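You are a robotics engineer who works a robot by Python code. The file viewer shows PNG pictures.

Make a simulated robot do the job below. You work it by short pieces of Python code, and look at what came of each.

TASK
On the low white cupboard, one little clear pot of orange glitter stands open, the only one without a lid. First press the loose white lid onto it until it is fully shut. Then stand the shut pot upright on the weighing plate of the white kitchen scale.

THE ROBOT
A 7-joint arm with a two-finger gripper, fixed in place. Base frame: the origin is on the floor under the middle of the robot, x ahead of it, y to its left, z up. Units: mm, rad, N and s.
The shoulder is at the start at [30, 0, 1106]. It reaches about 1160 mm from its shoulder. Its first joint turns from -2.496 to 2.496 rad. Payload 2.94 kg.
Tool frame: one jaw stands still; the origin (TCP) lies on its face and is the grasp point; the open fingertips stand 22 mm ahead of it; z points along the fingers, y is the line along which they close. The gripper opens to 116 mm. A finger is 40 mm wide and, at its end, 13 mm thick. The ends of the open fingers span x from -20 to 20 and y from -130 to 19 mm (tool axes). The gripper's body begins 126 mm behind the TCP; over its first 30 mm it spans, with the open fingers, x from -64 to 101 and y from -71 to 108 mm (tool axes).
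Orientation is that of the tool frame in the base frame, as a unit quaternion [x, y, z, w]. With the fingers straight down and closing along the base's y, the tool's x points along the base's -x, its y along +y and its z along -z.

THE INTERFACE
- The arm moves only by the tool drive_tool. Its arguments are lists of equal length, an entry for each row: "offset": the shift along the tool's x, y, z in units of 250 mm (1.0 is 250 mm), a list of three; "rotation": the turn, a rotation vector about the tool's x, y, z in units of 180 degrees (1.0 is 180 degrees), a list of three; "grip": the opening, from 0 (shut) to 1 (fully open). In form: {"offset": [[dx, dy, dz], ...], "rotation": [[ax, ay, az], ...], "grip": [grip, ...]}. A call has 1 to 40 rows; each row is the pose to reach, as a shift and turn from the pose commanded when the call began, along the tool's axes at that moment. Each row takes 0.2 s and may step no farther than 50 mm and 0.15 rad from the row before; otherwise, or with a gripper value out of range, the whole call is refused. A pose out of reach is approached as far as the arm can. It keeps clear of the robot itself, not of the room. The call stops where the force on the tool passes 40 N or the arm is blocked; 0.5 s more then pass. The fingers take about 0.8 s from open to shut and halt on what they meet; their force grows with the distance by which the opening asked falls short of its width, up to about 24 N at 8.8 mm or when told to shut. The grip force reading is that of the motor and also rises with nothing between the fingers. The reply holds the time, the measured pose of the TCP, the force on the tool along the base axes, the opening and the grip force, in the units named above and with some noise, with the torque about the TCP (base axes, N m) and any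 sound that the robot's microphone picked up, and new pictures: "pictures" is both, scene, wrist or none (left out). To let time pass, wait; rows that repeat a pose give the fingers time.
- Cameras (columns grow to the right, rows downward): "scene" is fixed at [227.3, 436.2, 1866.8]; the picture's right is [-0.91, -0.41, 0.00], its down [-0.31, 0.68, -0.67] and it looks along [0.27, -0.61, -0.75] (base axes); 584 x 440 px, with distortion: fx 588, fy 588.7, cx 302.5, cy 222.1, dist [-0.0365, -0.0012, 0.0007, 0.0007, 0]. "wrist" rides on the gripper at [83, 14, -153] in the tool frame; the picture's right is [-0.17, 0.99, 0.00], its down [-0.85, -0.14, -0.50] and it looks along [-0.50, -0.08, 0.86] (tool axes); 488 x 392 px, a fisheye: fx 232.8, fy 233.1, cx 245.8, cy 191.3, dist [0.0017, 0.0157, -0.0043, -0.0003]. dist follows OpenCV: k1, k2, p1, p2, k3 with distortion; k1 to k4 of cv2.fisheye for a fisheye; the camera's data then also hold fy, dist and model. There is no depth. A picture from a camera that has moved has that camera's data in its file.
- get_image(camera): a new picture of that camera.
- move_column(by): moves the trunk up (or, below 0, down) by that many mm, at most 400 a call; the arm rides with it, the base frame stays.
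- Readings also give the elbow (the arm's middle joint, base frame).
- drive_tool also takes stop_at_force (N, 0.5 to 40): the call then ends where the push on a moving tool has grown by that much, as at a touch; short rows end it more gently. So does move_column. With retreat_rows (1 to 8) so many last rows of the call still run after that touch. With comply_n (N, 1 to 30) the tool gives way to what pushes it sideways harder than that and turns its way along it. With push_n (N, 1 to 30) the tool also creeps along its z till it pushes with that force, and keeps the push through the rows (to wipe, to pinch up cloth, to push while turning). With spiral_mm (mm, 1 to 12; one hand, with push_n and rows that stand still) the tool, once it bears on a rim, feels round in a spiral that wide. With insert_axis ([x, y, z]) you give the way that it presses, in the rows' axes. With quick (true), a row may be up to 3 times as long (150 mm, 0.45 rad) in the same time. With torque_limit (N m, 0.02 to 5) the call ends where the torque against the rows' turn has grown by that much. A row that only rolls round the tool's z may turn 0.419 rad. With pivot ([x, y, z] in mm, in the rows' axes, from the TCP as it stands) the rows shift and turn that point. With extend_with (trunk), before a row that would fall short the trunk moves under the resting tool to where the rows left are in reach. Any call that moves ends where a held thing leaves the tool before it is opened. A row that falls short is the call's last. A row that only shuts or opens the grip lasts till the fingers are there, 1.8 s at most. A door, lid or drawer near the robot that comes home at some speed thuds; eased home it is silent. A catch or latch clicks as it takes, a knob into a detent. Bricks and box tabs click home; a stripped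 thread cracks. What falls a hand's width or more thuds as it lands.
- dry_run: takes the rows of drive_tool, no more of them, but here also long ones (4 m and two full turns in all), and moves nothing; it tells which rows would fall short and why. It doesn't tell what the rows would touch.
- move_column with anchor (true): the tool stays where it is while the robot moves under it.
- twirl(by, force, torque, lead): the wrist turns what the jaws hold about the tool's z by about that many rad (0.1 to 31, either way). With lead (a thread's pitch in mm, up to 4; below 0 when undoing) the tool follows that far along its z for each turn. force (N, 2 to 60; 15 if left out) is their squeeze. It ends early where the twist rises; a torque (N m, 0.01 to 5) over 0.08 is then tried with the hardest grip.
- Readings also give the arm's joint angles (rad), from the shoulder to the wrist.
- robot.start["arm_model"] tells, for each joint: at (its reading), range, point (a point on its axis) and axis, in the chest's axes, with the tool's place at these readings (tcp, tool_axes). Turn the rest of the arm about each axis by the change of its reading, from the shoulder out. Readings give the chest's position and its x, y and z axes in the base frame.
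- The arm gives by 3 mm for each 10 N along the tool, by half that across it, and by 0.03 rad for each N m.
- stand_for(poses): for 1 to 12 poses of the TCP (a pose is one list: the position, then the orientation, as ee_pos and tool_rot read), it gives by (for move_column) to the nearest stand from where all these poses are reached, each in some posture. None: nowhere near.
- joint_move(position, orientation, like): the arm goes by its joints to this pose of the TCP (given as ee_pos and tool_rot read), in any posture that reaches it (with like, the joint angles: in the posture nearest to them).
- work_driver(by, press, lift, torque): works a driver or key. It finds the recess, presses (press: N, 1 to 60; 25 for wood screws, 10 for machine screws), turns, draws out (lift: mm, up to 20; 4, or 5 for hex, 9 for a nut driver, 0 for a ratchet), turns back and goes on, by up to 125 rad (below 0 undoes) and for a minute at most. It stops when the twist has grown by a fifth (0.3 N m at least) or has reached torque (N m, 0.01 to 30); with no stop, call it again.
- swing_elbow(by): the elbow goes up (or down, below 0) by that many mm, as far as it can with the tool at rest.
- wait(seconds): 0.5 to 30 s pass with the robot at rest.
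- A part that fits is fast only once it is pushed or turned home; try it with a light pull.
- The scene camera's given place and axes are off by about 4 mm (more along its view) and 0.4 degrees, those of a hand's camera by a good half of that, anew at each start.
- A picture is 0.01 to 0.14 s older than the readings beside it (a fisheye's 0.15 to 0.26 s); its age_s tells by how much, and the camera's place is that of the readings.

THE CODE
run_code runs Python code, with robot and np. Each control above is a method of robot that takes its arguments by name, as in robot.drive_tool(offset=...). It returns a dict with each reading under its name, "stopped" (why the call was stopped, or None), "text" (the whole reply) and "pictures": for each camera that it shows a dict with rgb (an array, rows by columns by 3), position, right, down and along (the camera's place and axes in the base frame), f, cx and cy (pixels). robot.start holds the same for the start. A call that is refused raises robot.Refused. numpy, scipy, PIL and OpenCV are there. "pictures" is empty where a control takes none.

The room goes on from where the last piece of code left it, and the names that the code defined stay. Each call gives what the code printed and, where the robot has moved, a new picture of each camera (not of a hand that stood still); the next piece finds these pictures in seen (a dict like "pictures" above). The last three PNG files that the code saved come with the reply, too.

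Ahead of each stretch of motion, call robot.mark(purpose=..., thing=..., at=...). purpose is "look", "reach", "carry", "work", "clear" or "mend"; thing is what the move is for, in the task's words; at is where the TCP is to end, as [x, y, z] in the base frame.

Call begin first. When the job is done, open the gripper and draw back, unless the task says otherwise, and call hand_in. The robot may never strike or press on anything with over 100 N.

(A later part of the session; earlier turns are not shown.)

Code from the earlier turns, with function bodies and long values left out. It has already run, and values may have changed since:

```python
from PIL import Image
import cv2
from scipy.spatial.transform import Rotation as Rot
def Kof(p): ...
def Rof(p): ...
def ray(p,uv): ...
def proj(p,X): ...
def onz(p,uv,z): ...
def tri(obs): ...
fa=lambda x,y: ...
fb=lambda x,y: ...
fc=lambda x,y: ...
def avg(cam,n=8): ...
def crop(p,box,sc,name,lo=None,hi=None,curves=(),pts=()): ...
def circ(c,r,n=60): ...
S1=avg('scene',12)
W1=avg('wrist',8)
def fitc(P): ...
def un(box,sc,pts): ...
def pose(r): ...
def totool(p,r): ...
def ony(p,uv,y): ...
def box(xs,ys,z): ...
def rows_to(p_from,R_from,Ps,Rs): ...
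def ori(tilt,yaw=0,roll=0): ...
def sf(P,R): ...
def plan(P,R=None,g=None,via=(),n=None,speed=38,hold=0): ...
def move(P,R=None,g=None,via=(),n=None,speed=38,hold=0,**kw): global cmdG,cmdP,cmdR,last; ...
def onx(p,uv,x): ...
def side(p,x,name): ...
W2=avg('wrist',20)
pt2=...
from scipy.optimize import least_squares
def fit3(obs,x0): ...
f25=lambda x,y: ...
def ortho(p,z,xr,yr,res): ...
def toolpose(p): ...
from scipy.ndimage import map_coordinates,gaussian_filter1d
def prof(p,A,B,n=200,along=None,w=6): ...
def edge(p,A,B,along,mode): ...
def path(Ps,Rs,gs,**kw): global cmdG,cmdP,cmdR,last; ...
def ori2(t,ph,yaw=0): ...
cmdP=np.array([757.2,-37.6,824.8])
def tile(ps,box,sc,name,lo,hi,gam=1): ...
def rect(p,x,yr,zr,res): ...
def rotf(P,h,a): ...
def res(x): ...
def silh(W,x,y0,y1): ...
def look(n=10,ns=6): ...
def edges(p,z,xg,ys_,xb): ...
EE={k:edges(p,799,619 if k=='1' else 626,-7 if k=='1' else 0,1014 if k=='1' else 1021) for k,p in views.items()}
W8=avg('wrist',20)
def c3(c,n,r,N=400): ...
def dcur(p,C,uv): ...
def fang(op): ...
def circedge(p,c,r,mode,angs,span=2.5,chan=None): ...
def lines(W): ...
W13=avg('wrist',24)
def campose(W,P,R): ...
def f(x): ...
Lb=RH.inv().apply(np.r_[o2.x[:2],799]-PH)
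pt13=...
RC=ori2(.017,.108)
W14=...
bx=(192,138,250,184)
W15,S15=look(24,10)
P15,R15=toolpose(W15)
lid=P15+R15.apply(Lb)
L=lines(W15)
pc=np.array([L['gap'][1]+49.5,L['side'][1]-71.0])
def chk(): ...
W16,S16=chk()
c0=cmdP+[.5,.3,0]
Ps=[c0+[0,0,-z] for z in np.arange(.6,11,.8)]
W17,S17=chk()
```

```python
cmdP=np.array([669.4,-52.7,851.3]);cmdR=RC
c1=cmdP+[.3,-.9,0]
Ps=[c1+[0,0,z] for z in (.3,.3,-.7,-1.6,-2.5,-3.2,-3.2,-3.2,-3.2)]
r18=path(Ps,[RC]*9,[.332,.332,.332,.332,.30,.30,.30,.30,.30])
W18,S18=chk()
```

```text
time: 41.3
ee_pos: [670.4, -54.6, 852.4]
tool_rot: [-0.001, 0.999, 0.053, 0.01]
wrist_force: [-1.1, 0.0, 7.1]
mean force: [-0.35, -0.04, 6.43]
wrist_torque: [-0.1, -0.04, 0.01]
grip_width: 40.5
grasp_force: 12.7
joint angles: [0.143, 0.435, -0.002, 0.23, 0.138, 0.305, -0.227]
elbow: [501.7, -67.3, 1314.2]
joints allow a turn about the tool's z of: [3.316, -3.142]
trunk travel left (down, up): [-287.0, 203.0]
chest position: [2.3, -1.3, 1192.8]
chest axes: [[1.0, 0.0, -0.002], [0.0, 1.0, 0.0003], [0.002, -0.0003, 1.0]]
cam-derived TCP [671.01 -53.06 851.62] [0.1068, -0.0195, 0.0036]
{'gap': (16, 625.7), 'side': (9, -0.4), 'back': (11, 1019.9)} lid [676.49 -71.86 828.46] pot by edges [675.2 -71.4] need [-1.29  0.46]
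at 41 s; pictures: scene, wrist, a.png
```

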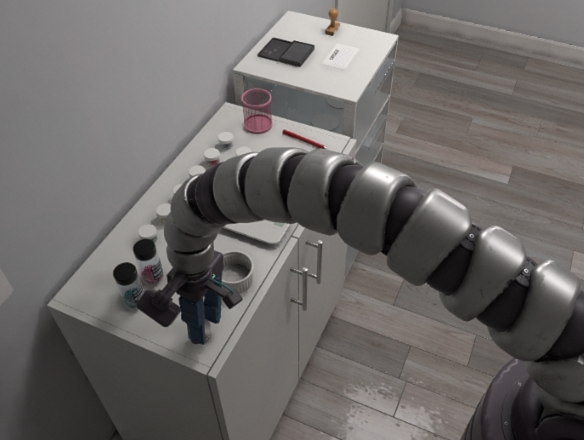

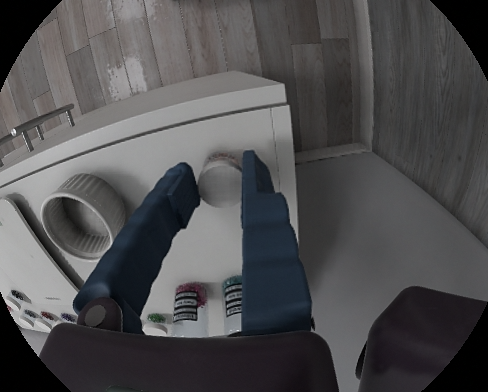

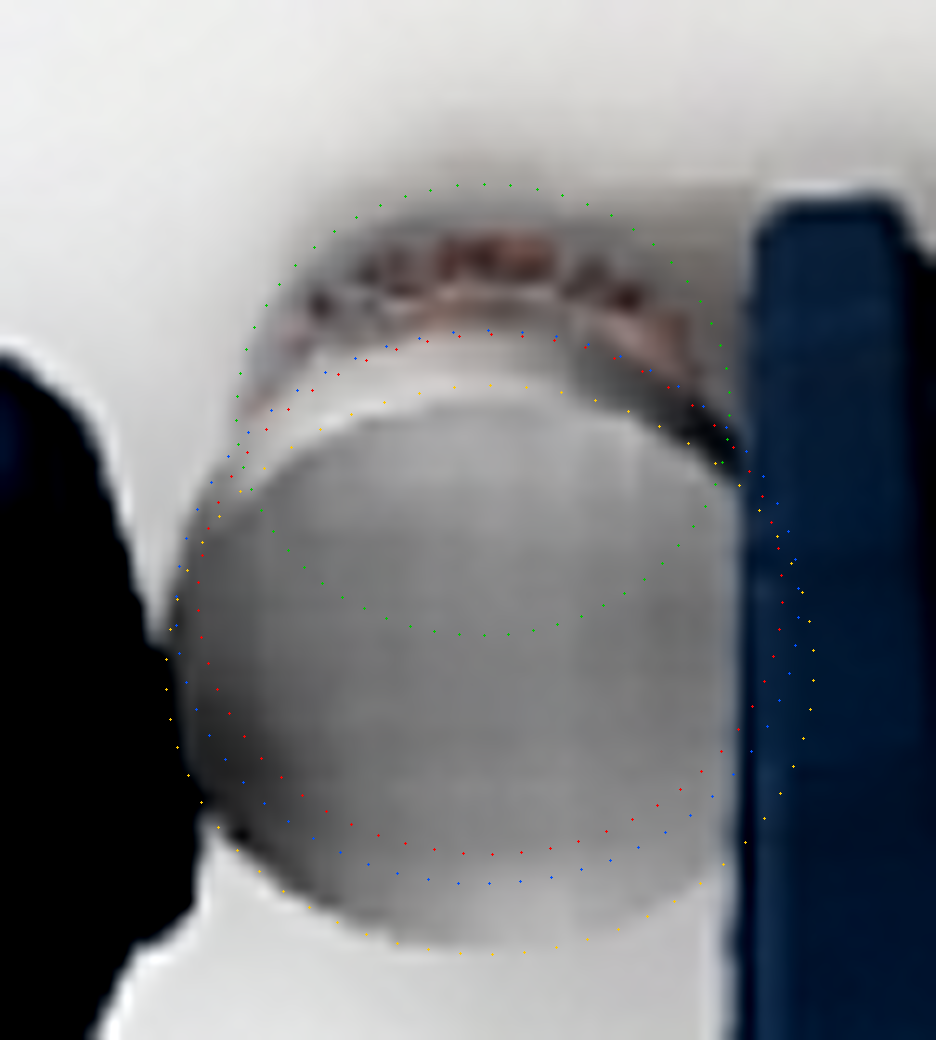

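```python
c1=cmdP.copy()
Ps=[c1+[0,0,z] for z in (-1,-2,-3,-4,-5,-5.5,-5.5,-5.5,-5.5)]
r19=path(Ps,[RC]*9,[.262]*9)
W19,S19=chk()
```

```text
time: 43.2
ee_pos: [670.4, -55.1, 851.9]
tool_rot: [-0.001, 0.999, 0.05, 0.014]
wrist_force: [-1.0, 1.1, 18.9]
mean force: [-0.49, 1.07, 18.74]
wrist_torque: [-0.18, -0.09, 0.0]
grip_width: 40.0
grasp_force: 23.6
joint angles: [0.145, 0.435, -0.003, 0.232, 0.134, 0.3, -0.222]
elbow: [499.8, -67.4, 1315.4]
joints allow a turn about the tool's z of: [3.316, -3.142]
trunk travel left (down, up): [-287.0, 203.0]
chest position: [3.0, -1.0, 1193.1]
chest axes: [[1.0, 0.0, -0.0012], [0.0, 1.0, 0.0001], [0.0012, -0.0001, 1.0]]
cam-derived TCP [670.64 -54.28 849.71] [0.101, -0.023, 0.0033]
{'gap': (16, 624.8), 'side': (9, -1.2), 'back': (12, 1014.7)} lid [676.18 -73.21 826.68] pot by edges [674.3 -72.2] need [-1.88  1.01]
at 43 s; pictures: scene, wrist, a.png
```

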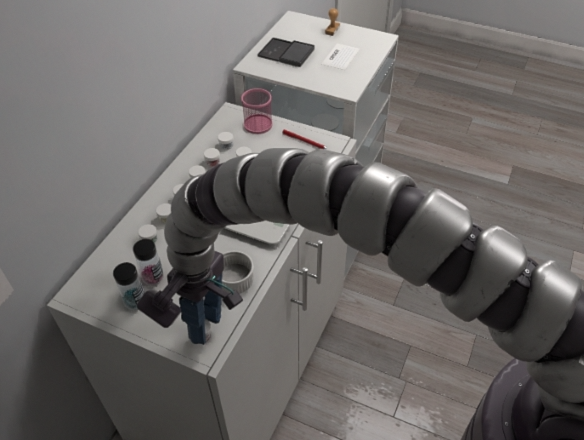

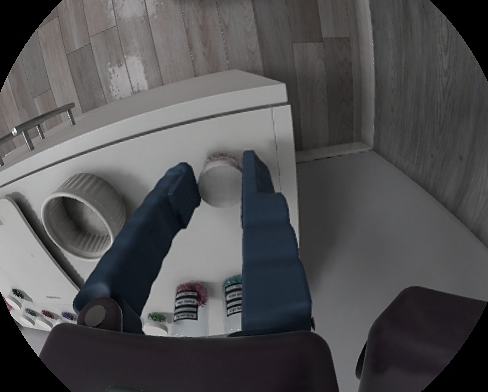

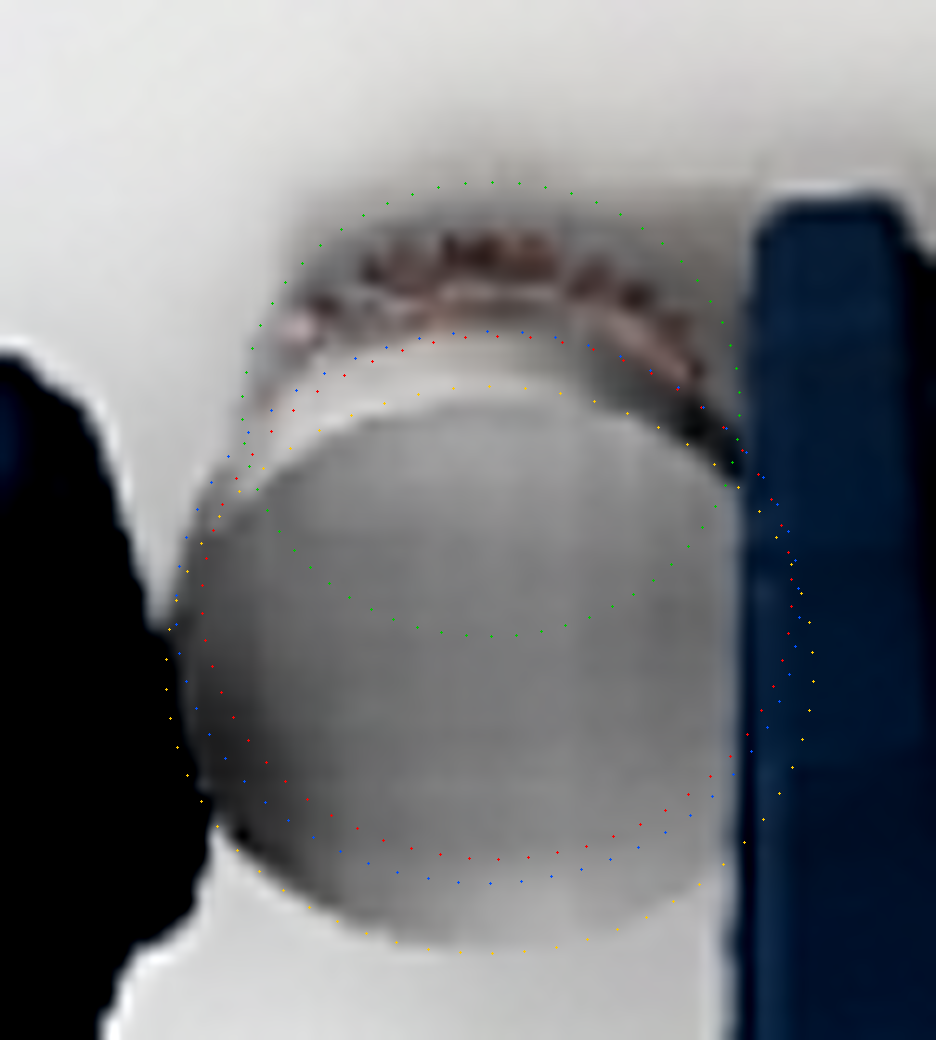

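```python
# glitter shift relative to the lid, in ortho pictures about the lid axis
def glit(W,z=804):
    P,R=toolpose(W);lid=P+R.apply(Lb)
    im=ortho(W,z,(lid[0]-26,lid[0]+4),(lid[1]-24,lid[1]+24),.1)[:300,:480];return im
ims=[glit(W) for W in (W14,W15,W16,W17,W18,W19)]
ref=[]
for W,pt in ((W2,pt2),(W13,pt13)):
    c=fitc(onz(W,pt,829))[0];ref.append(ortho(W,804,(c[0]-26,c[0]+4),(c[1]-24,c[1]+24),.1)[:300,:480])
al=[]
for im in ims+ref:
    im=np.ascontiguousarray(np.clip((im-40)*2,0,255).astype(np.uint8));cv2.circle(im,(240,260),170,(0,255,0),1);im[::4,240]=(0,0,255);al.append(im)
Image.fromarray(np.vstack([np.hstack(al[i:i+2]) for i in (0,2,4,6)])).save('a.png')
crop(W2,(148,265,222,305),14,'b.png',lo=60,hi=190)
crop(W8,(0,285,100,345),11,'c.png',lo=40,hi=190)
```

```text
at 43 s; pictures: a.png, b.png, c.png
```

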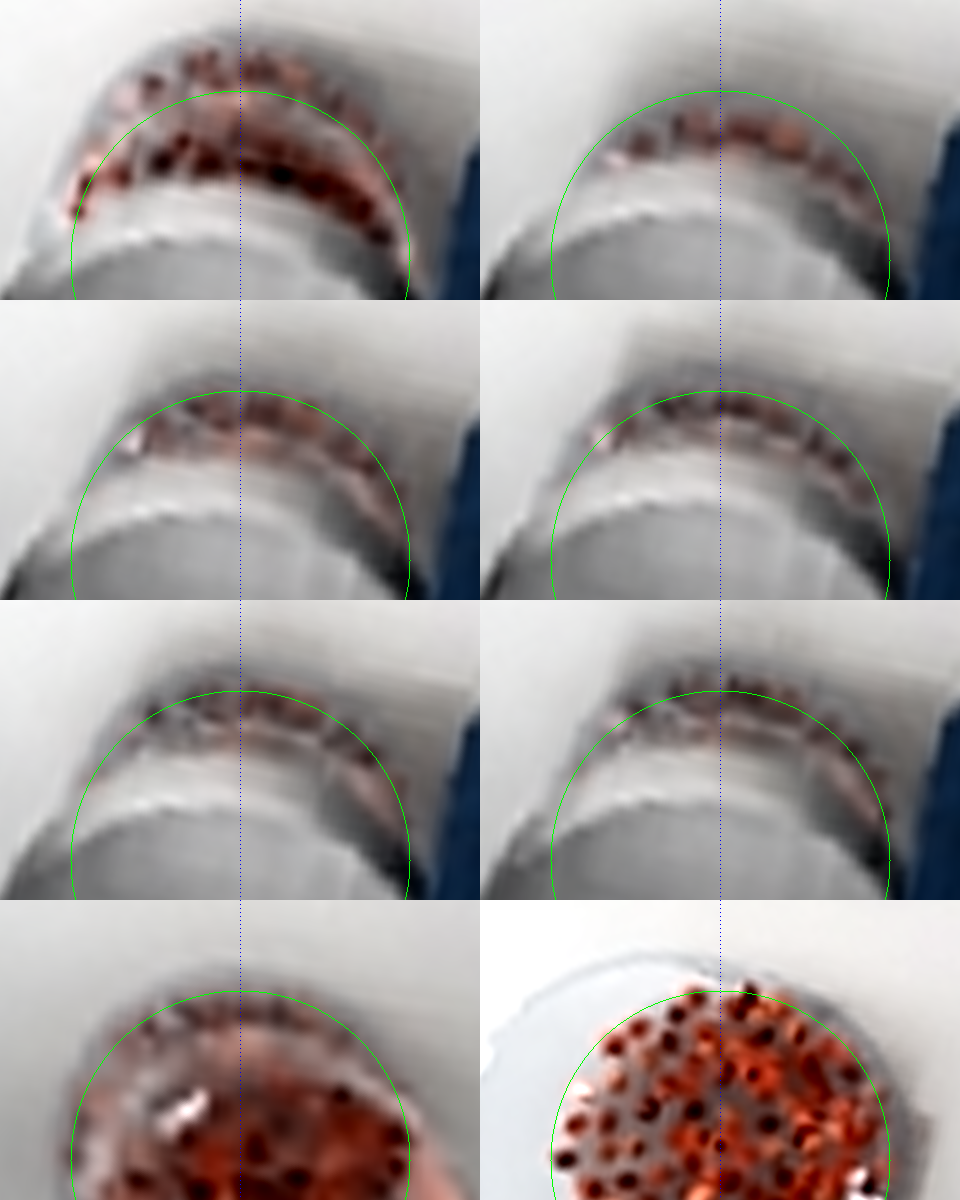

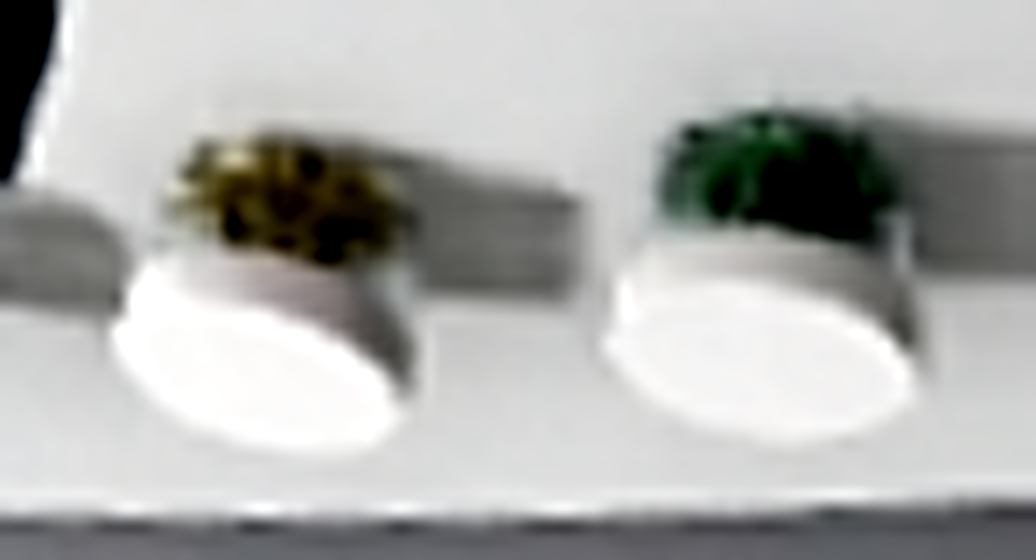

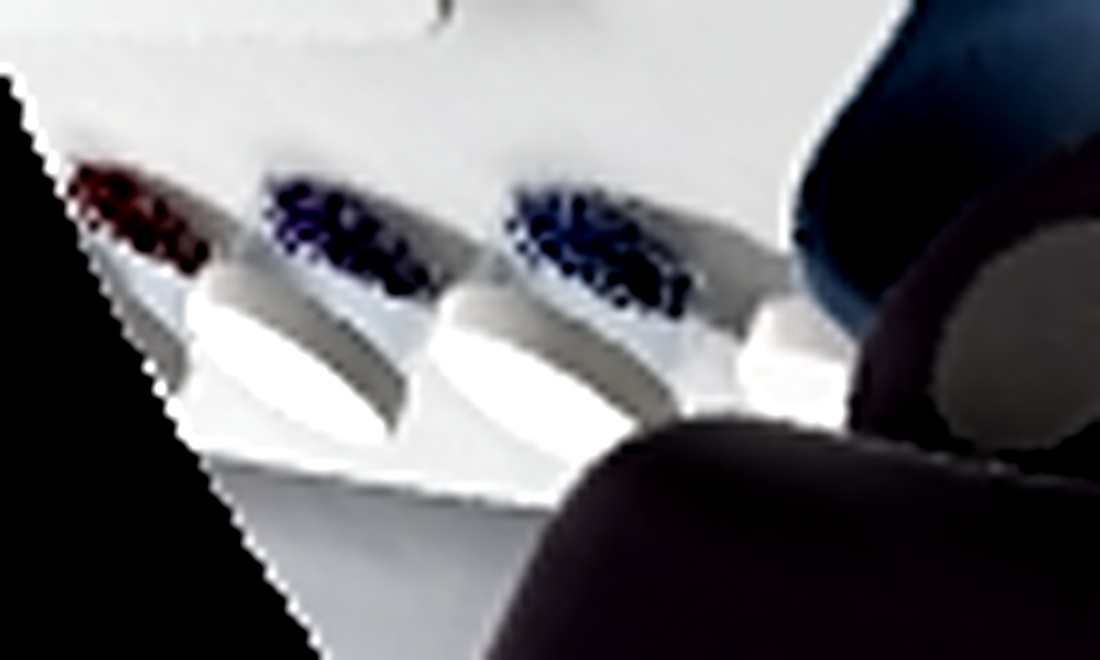

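```python
def hgt(W,g,t,zg=804.5):
    G=onz(W,g,zg);zs=np.arange(810,850,.1);e=[np.linalg.norm(proj(W,[G[0],G[1],z])-t) for z in zs];return G,zs[np.argmin(e)],min(e)
print(hgt(W2,un((148,265),14,(778,185)),un((148,265),14,(760,358))))
print(hgt(W2,un((148,265),14,(288,202)),un((148,265),14,(258,372))))
print(hgt(W8,un((0,285),11,(352,238)),un((0,285),11,(290,372))))
print(hgt(W8,un((0,285),11,(600,250)),un((0,285),11,(540,405))))
print('open',hgt(W2,un((268,118),20,(462,435)),proj(W2,[675.4,-72.1,829])),hgt(W1,un((380,215),22,(392,315)),un((380,215),22,(487,440))))
W19=avg('wrist',24)
tile([W13,W16,W18,W19],(188,140,254,214),8,'a.png',30,165)
S19=avg('scene',20)
tile([S1,S16,S18,S19],(185,310,222,350),14,'b.png',60,180)
```

```text
(array([ 921.14, -249.71,  804.5 ]), np.float64(832.3000000000051), np.float64(0.28320056198563376))
(array([ 919.68, -323.45,  804.5 ]), np.float64(832.9000000000052), np.float64(0.7230470949094983))
(array([ 916.94, -459.59,  804.5 ]), np.float64(832.3000000000051), np.float64(0.1876310495526784))
(array([ 916.38, -388.93,  804.5 ]), np.float64(833.2000000000053), np.float64(0.529524420276214))
open (array([674.99, -72.48, 804.5 ]), np.float64(830.0000000000045), np.float64(0.21131295907618095)) (array([665.29, -79.91, 804.5 ]), np.float64(831.4000000000049), np.float64(0.11125058100127279))
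at 43 s; pictures: a.png, b.png
```

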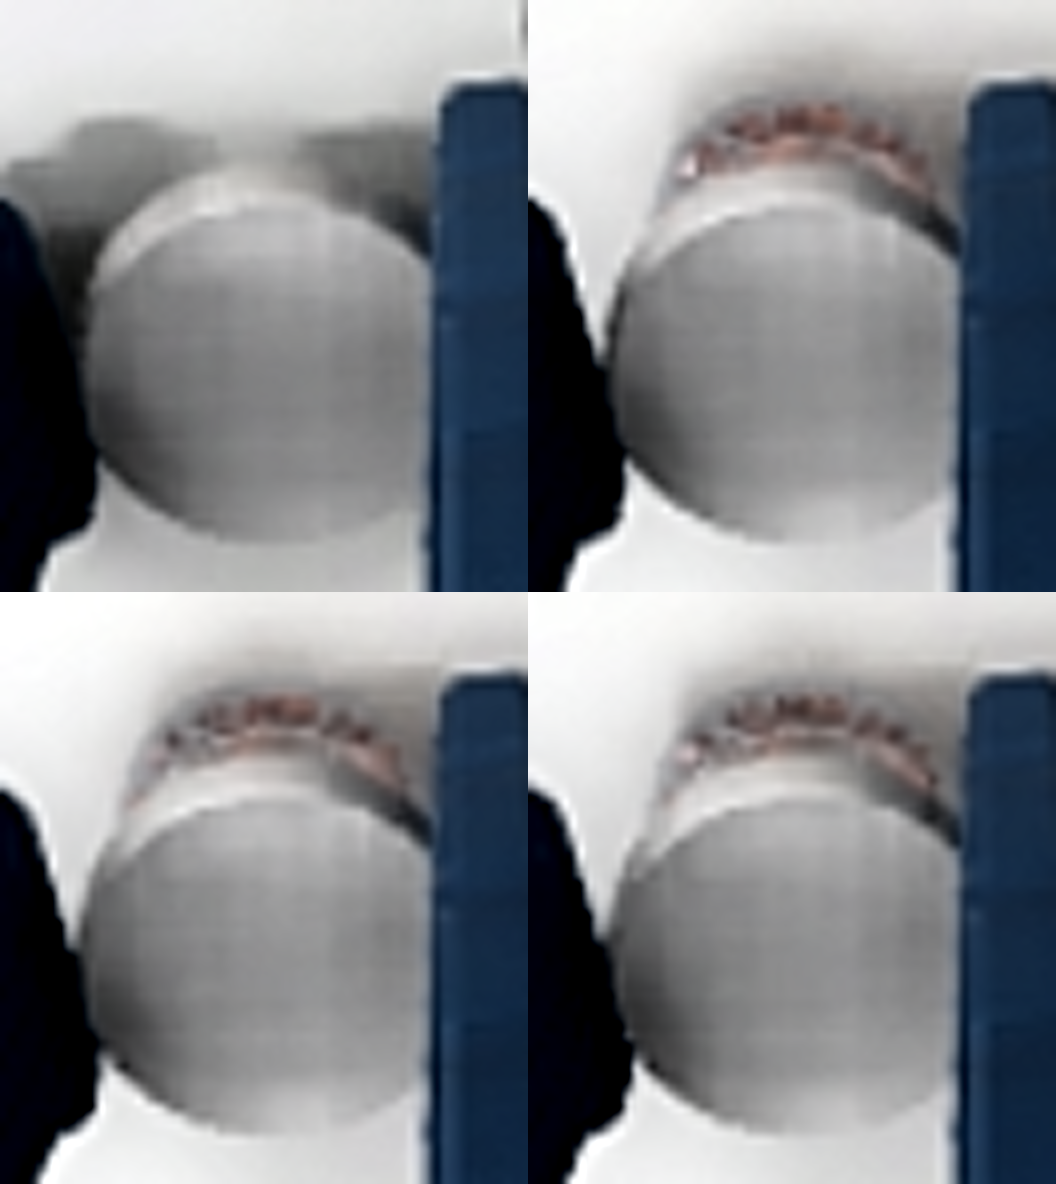

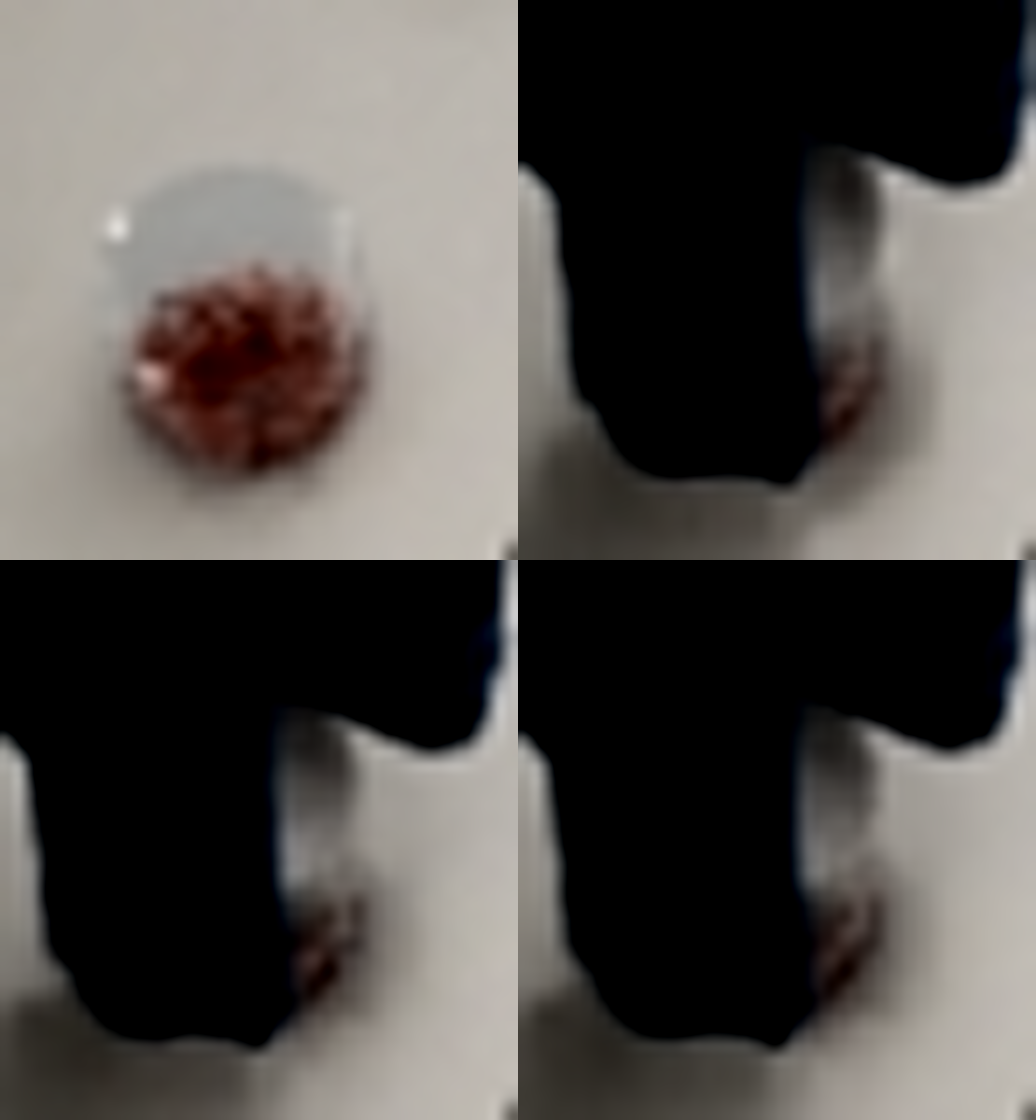

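```python
print(cmdP)
robot.mark(purpose='mend',thing='white lid onto the orange glitter pot',at=[668.5,-53.4,853])
c1=cmdP.copy()
Ps=[[c1[0],c1[1],845],[c1[0],c1[1],848.5],[c1[0],c1[1],851.5],[c1[0]-.6,c1[1]+.1,852.6]]+[[c1[0]-1.2,c1[1]+.2,852.4]]*4
r20=path(Ps,[RC]*8,[.30]*8)
W20,S20=chk()
def gl(Ws,name='b.png'):
    al=[]
    for im in [glit(W) for W in Ws]+[ref[0]]:
        im=np.ascontiguousarray(np.clip((im-40)*2,0,255).astype(np.uint8));cv2.circle(im,(240,260),170,(0,255,0),1);im[::4,240]=(0,0,255);al.append(im)
    Image.fromarray(np.vstack([np.hstack(al[i:i+2]) for i in range(0,len(al),2)])).save(name)
gl([W16,W19,W20])
```

```text
[669.7 -53.6 842.6]
time: 45.3
ee_pos: [668.0, -54.7, 853.4]
tool_rot: [-0.002, 0.998, 0.054, 0.01]
wrist_force: [-0.3, -0.7, 0.7]
mean force: [-0.07, -0.1, -0.02]
wrist_torque: [0.01, 0.01, -0.01]
grip_width: 40.4
grasp_force: 14.6
joint angles: [0.145, 0.429, -0.002, 0.237, 0.141, 0.3, -0.232]
elbow: [499.6, -67.4, 1316.3]
joints allow a turn about the tool's z of: [3.316, -3.142]
trunk travel left (down, up): [-287.0, 203.0]
chest position: [2.9, -0.7, 1192.7]
chest axes: [[1.0, 0.0, -0.0023], [0.0, 1.0, 0.0004], [0.0023, -0.0004, 1.0]]
cam-derived TCP [668.9  -53.87 851.92] [0.1082, -0.0194, 0.0044]
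{'gap': (16, 625.5), 'side': (9, -1.1), 'back': (11, 1020.1)} lid [674.39 -72.63 828.73] pot by edges [675.  -72.1] need [0.61 0.53]
at 45 s; pictures: scene, wrist, a.png, b.png
```

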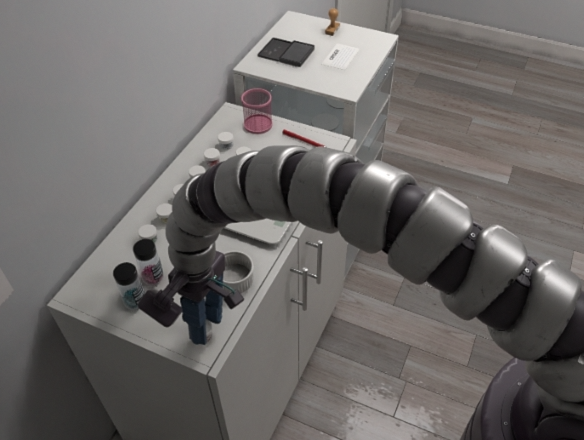

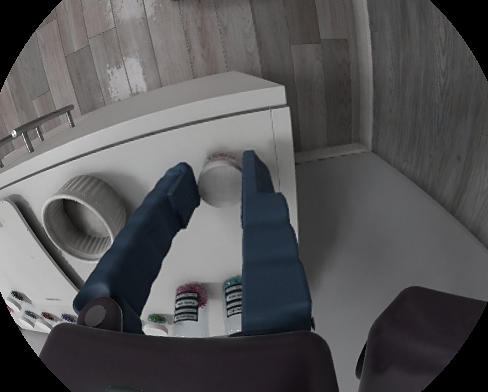

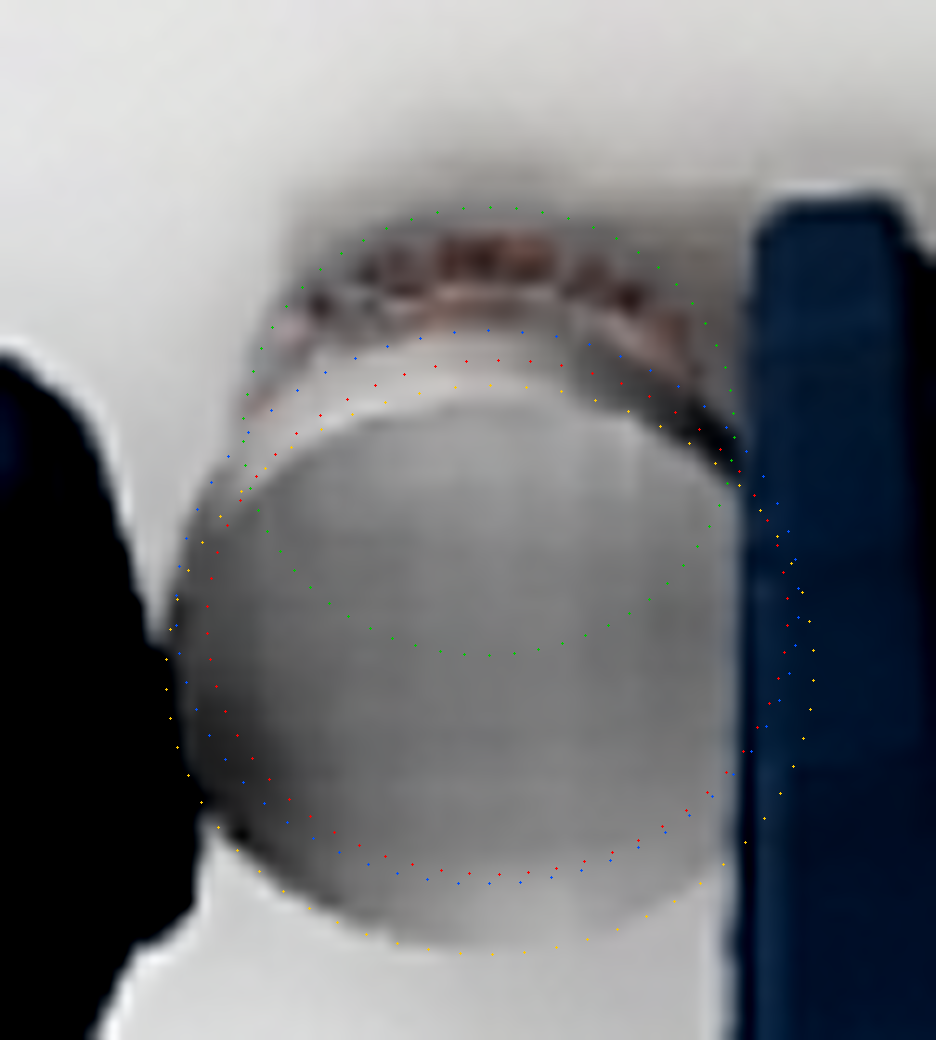

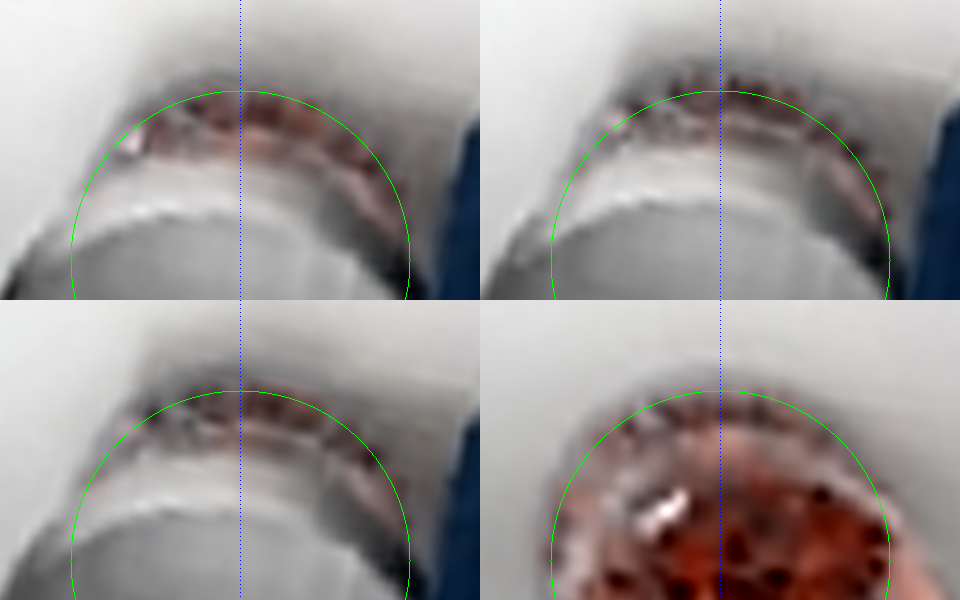

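```python
def shift(A,B,pts,chan=lambda g:g[...,0]-g[...,2]):
    a=chan(np.array(A['rgb'],float));b=chan(np.array(B['rgb'],float))
    a=cv2.GaussianBlur(a,(0,0),.6);b=cv2.GaussianBlur(b,(0,0),.6)
    va=map_coordinates(a,[pts[:,1],pts[:,0]],order=3)
    def f(x): return map_coordinates(b,[pts[:,1]+x[1],pts[:,0]+x[0]],order=3)*x[2]+x[3]-va
    o=min((least_squares(f,[i,j,1,0]) for i in (-1,0,1) for j in (-1,0,1)),key=lambda o:o.cost)
    return o.x[:2],round(np.std(o.fun)/np.std(va),2)
X,Y=np.meshgrid(np.arange(205,238),np.arange(150,163));m=(Y<157+((X-221)/8.5)**2);pts=np.c_[X[m],Y[m]].astype(float)
X,Y=np.meshgrid(np.arange(265,292),np.arange(78,115));ptc=np.c_[X.ravel(),Y.ravel()].astype(float)
for n,W in (('16',W16),('17',W17),('19',W19),('20',W20)):
    print(n,'glitter',shift(W18,W,pts,lambda g:g[...,1]),'corner',shift(W18,W,ptc,lambda g:g.mean(2)))
tile([W16,W18,W19,W20],(195,143,250,175),11,'a.png',40,160)
```

```text
16 glitter (array([0.32, 0.26]), np.float64(0.12)) corner (array([-0.67,  1.55]), np.float64(0.08))
17 glitter (array([-0.83,  0.83]), np.float64(0.2)) corner (array([-1.31,  2.24]), np.float64(0.07))
19 glitter (array([ 0.1 , -0.08]), np.float64(0.13)) corner (array([ 1.03, -0.38]), np.float64(0.07))
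20 glitter (array([-0.05, -0.  ]), np.float64(0.08)) corner (array([0.03, 1.79]), np.float64(0.07))
at 45 s; pictures: a.png
```

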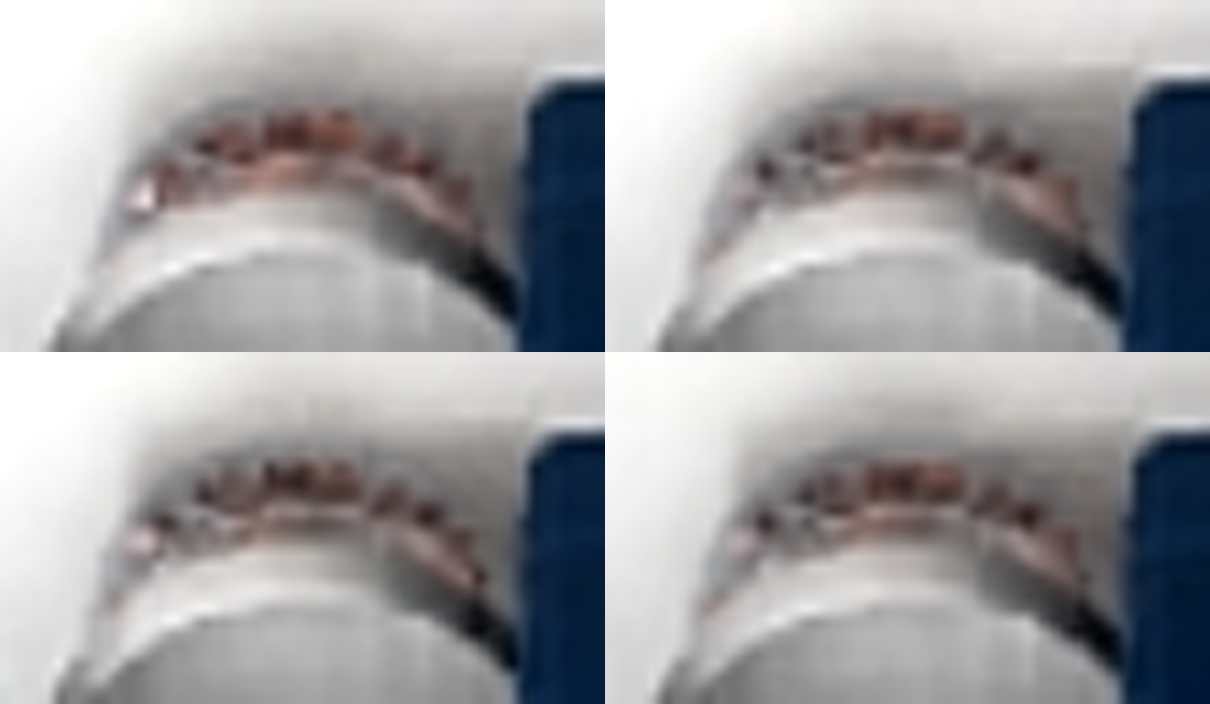

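```python
robot.mark(purpose='work',thing='white lid onto the orange glitter pot',at=[668.5,-53.4,846])
c1=cmdP.copy()
zs=[850,847.5,845,843,841.2,839.6,838.2,837,837,837,837]
r21=path([[c1[0],c1[1],z] for z in zs],[ori2(.017-.0003*(852-z),.108+.0007*(852-z)) for z in zs],[.25]*len(zs))
W21,S21=chk()
print('glitter',shift(W18,W21,pts,lambda g:g[...,1]))
```

```text
time: 47.5
ee_pos: [670.1, -54.0, 851.6]
tool_rot: [0.003, 0.998, 0.054, 0.013]
wrist_force: [-4.4, 0.5, 30.5]
mean force: [-4.77, 0.25, 30.56]
wrist_torque: [-0.46, -0.08, -0.08]
grip_width: 40.0
grasp_force: 23.0
joint angles: [0.145, 0.436, -0.002, 0.23, 0.14, 0.302, -0.223]
elbow: [499.5, -69.8, 1315.4]
joints allow a turn about the tool's z of: [3.316, -3.142]
trunk travel left (down, up): [-287.0, 203.0]
chest position: [-0.6, -0.7, 1192.9]
chest axes: [[1.0, 0.0, -0.0001], [0.0, 1.0, 0.0001], [0.0001, -0.0001, 1.0]]
cam-derived TCP [669.27 -52.91 850.41] [0.1083, -0.0254, -0.0018]
{'gap': (16, 624.4), 'side': (9, 0.4), 'back': (9, 1017.8)} lid [674.77 -71.7  827.25] pot by edges [673.9 -70.6] need [-0.87  1.1 ]
glitter (array([-0.06,  0.04]), np.float64(0.12))
at 48 s; pictures: scene, wrist, a.png
```

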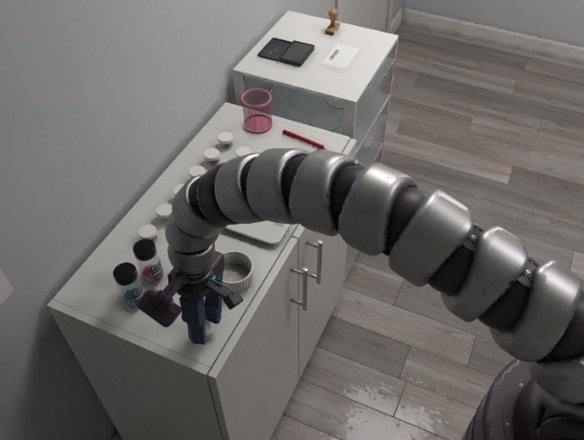

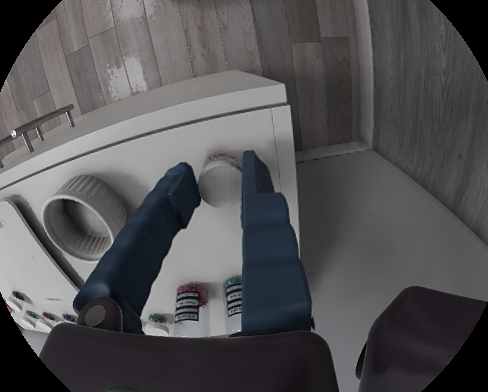

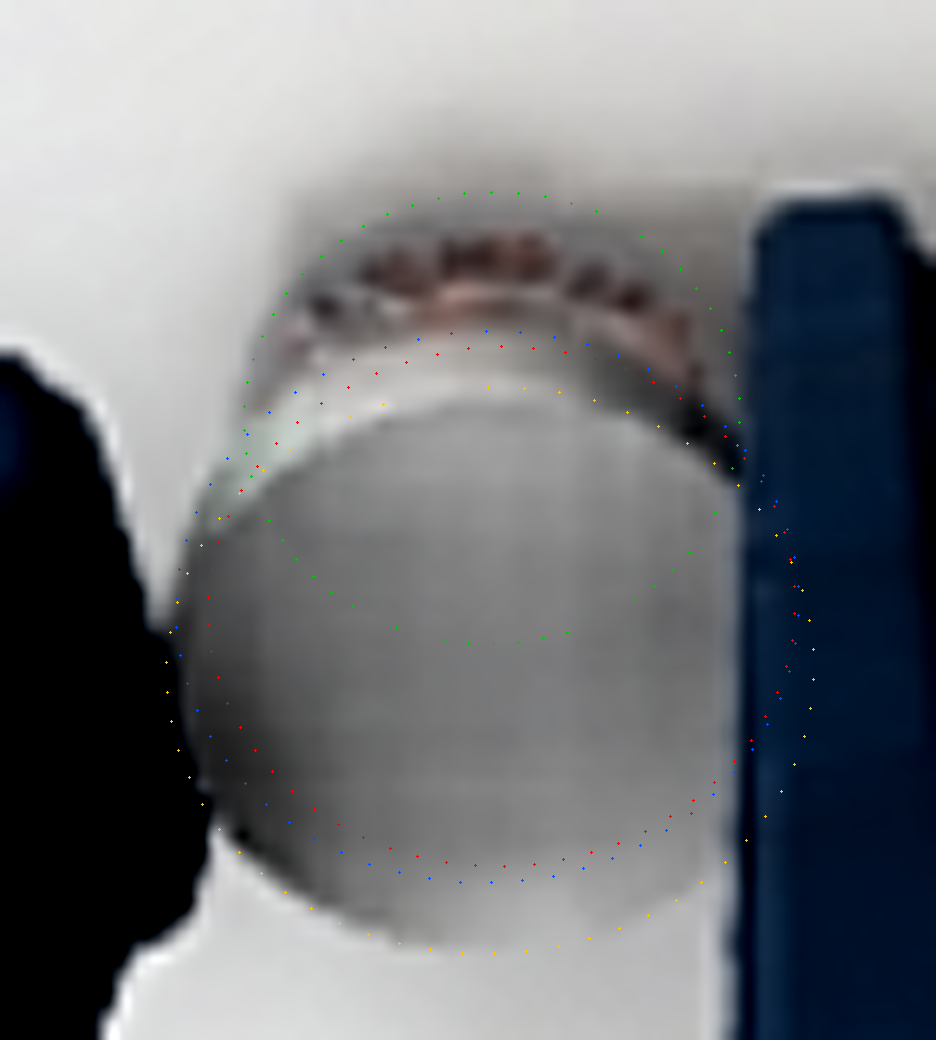

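```python
def pert(p,x):
    q=dict(p);q['position']=np.array(p['position'])+x[:3];M=Rot.from_rotvec(x[3:6]).as_matrix()@Rof(p);q['right'],q['down'],q['along']=M.T;return q
ES=edges(S1,782,632.4,7.7,1040.5)
lS=un((145,305),14,[(152,300),(200,210),(310,168),(400,198),(437,270),(395,360),(280,410),(190,382)])
lSc=proj(S1,[*fitc(onz(S1,lS,791))[0],791])
def calib(p,E,extra=(),sp=4,sr=.007):
    def f(x):
        q=pert(p,x);r=[onz(q,E['gap'],799)[:,0]-625.8,onz(q,E['side'],799)[:,1]+.9,(onz(q,E['back'],799)[:,0]-1020)/2]
        for uv,X in extra: r.append(3*(onz(q,uv,X[2])-X)[:2])
        return np.concatenate(r+[x[:3]/sp,x[3:]/sr])
    o=least_squares(f,np.zeros(6),loss='soft_l1',x_scale=[1,1,1,.002,.002,.002]);print('cal',o.x[:3],(o.x[3:]*1000).round(1),np.median(abs(o.fun)));return pert(p,o.x)
W2c=calib(W2,EE['2'],sp=2,sr=.003);W8c=calib(W8,EE['8'],sp=1,sr=.002)
split=onz(W2c,un((40,130),20,(382,478)),799);print('split',split)
sS=proj(S1,edge(S1,[623,-405,782],[623,-385,782],[.5,0,0],'dark')+[9.4,0,0])
Sc=calib(S1,ES,[(lSc,np.array([756,-60.1,807.4])),(sS,split)])
W1c=calib(W1,EE['1'],[(un((380,215),22,(345,742)),np.array([756,-60.1,807.4]))],sp=4,sr=.004)
print('green',tri([(Sc,un((130,160),11,(190,782))),(W2c,un((148,265),14,(760,358))),(W1c,fc(410,818))]))
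print('yellow',tri([(Sc,un((130,160),11,(386,545))),(W2c,un((148,265),14,(258,372))),(W1c,fc(265,845))]))
print('purple',tri([(Sc,un((130,160),11,(738,120))),(W8c,un((0,285),11,(290,372)))]))
rS=un((145,305),14,[(657,330),(700,265),(790,232),(880,260),(922,320)])
for z in (826,829,832,835): print(z,np.linalg.norm(onz(Sc,rS,z)[:,:2]-[675.2,-72],axis=1),np.linalg.norm(onz(W1c,un((380,215),22,[(395,530),(440,550),(520,510),(590,420)]),z)[:,:2]-[675.2,-72],axis=1))
print('glitter',tri([(Sc,un((145,305),14,(803,440))),(W1c,un((380,215),22,(392,315))),(W2c,un((268,118),20,(462,435)))]))
```

```text
cal [ 0.54  0.5  -2.4 ] [ 0.5 -0.1  1.8] 0.18272345064072792
cal [ 0.13 -0.67  0.58] [-0.5 -0.9 -0.1] 0.1482623122334218
split [ 625.85 -394.11  799.  ]
cal [ 14.1  -11.86 -19.66] [-8.8  5.6 -3.5] 0.10527322400281491
cal [ 9.    3.04 -0.54] [3.7 0.5 3.7] 0.530554513210177
green (array([ 923.55, -248.28,  828.01]), [array([ 0.1, -0.1]), array([ 0.2, -0.5]), array([0. , 0.2])])
yellow (array([ 923.47, -322.69,  827.71]), [array([0. , 0.1]), array([-0. , -0.6]), array([0. , 0.4])])
purple (array([ 922.07, -468.36,  830.52]), [array([-0.1, -0. ]), array([-0.1, -0.1])])
826 [20.42 21.12 20.54 19.04 18.76] [18.53 23.19 23.99 22.75]
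829 [19.54 19.39 18.57 17.84 18.79] [17.   19.76 19.64 19.42]
832 [18.82 17.71 16.61 16.79 19.02] [16.45 16.76 15.29 16.56]
835 [18.29 16.1  14.65 15.92 19.44] [16.98 14.45 10.95 14.44]
glitter (array([675.84, -71.35, 802.31]), [array([0.3, 0.1]), array([-0.1,  0.1]), array([0.3, 0.3])])
at 48 s; pictures: none, as the robot has not moved
```

```python
robot.mark(purpose='mend',thing='white lid onto the orange glitter pot',at=[668.5,-53.4,857])
c1=cmdP.copy()
zs=[841,846,850.5,853.5,855.5,856.3,856.3,856.3,856.3]
r22=path([[c1[0],c1[1],z] for z in zs],[ori2(.017-.0003*max(852-z,0),.108+.0007*max(852-z,0)) for z in zs],[.25,.25]+[.30]*7)
W22,S22=chk()
print('glitter',shift(W18,W22,pts,lambda g:g[...,1]))
tile([W14,W16,W20,W22],(195,140,250,175),11,'b.png',40,160)
tile([S1,S16,S21,S22],(185,310,222,350),14,'c.png',30,180)
```

```text
time: 49.4
ee_pos: [668.8, -52.9, 859.2]
tool_rot: [0.001, 0.998, 0.055, 0.01]
wrist_force: [0.2, -0.2, -0.2]
mean force: [0.08, 0.15, 0.0]
wrist_torque: [0.02, 0.0, -0.01]
grip_width: 40.4
grasp_force: 15.0
joint angles: [0.145, 0.428, -0.002, 0.236, 0.141, 0.305, -0.225]
elbow: [497.2, -67.5, 1320.3]
joints allow a turn about the tool's z of: [3.316, -3.142]
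trunk travel left (down, up): [-287.0, 203.0]
chest position: [2.2, -0.5, 1193.4]
chest axes: [[1.0, 0.0, -0.0024], [0.0, 1.0, 0.0004], [0.0024, -0.0004, 1.0]]
cam-derived TCP [668.28 -54.24 857.29] [0.1087, -0.0183, -0.0021]
{'gap': (17, 624.8), 'side': (9, -1.6), 'back': (10, 1019.8)} lid [673.62 -73.02 834.09] pot by edges [674.3 -72.6] need [0.68 0.42]
glitter (array([ 1.19, -1.47]), np.float64(0.23))
at 49 s; pictures: scene, wrist, a.png, b.png, c.png
```

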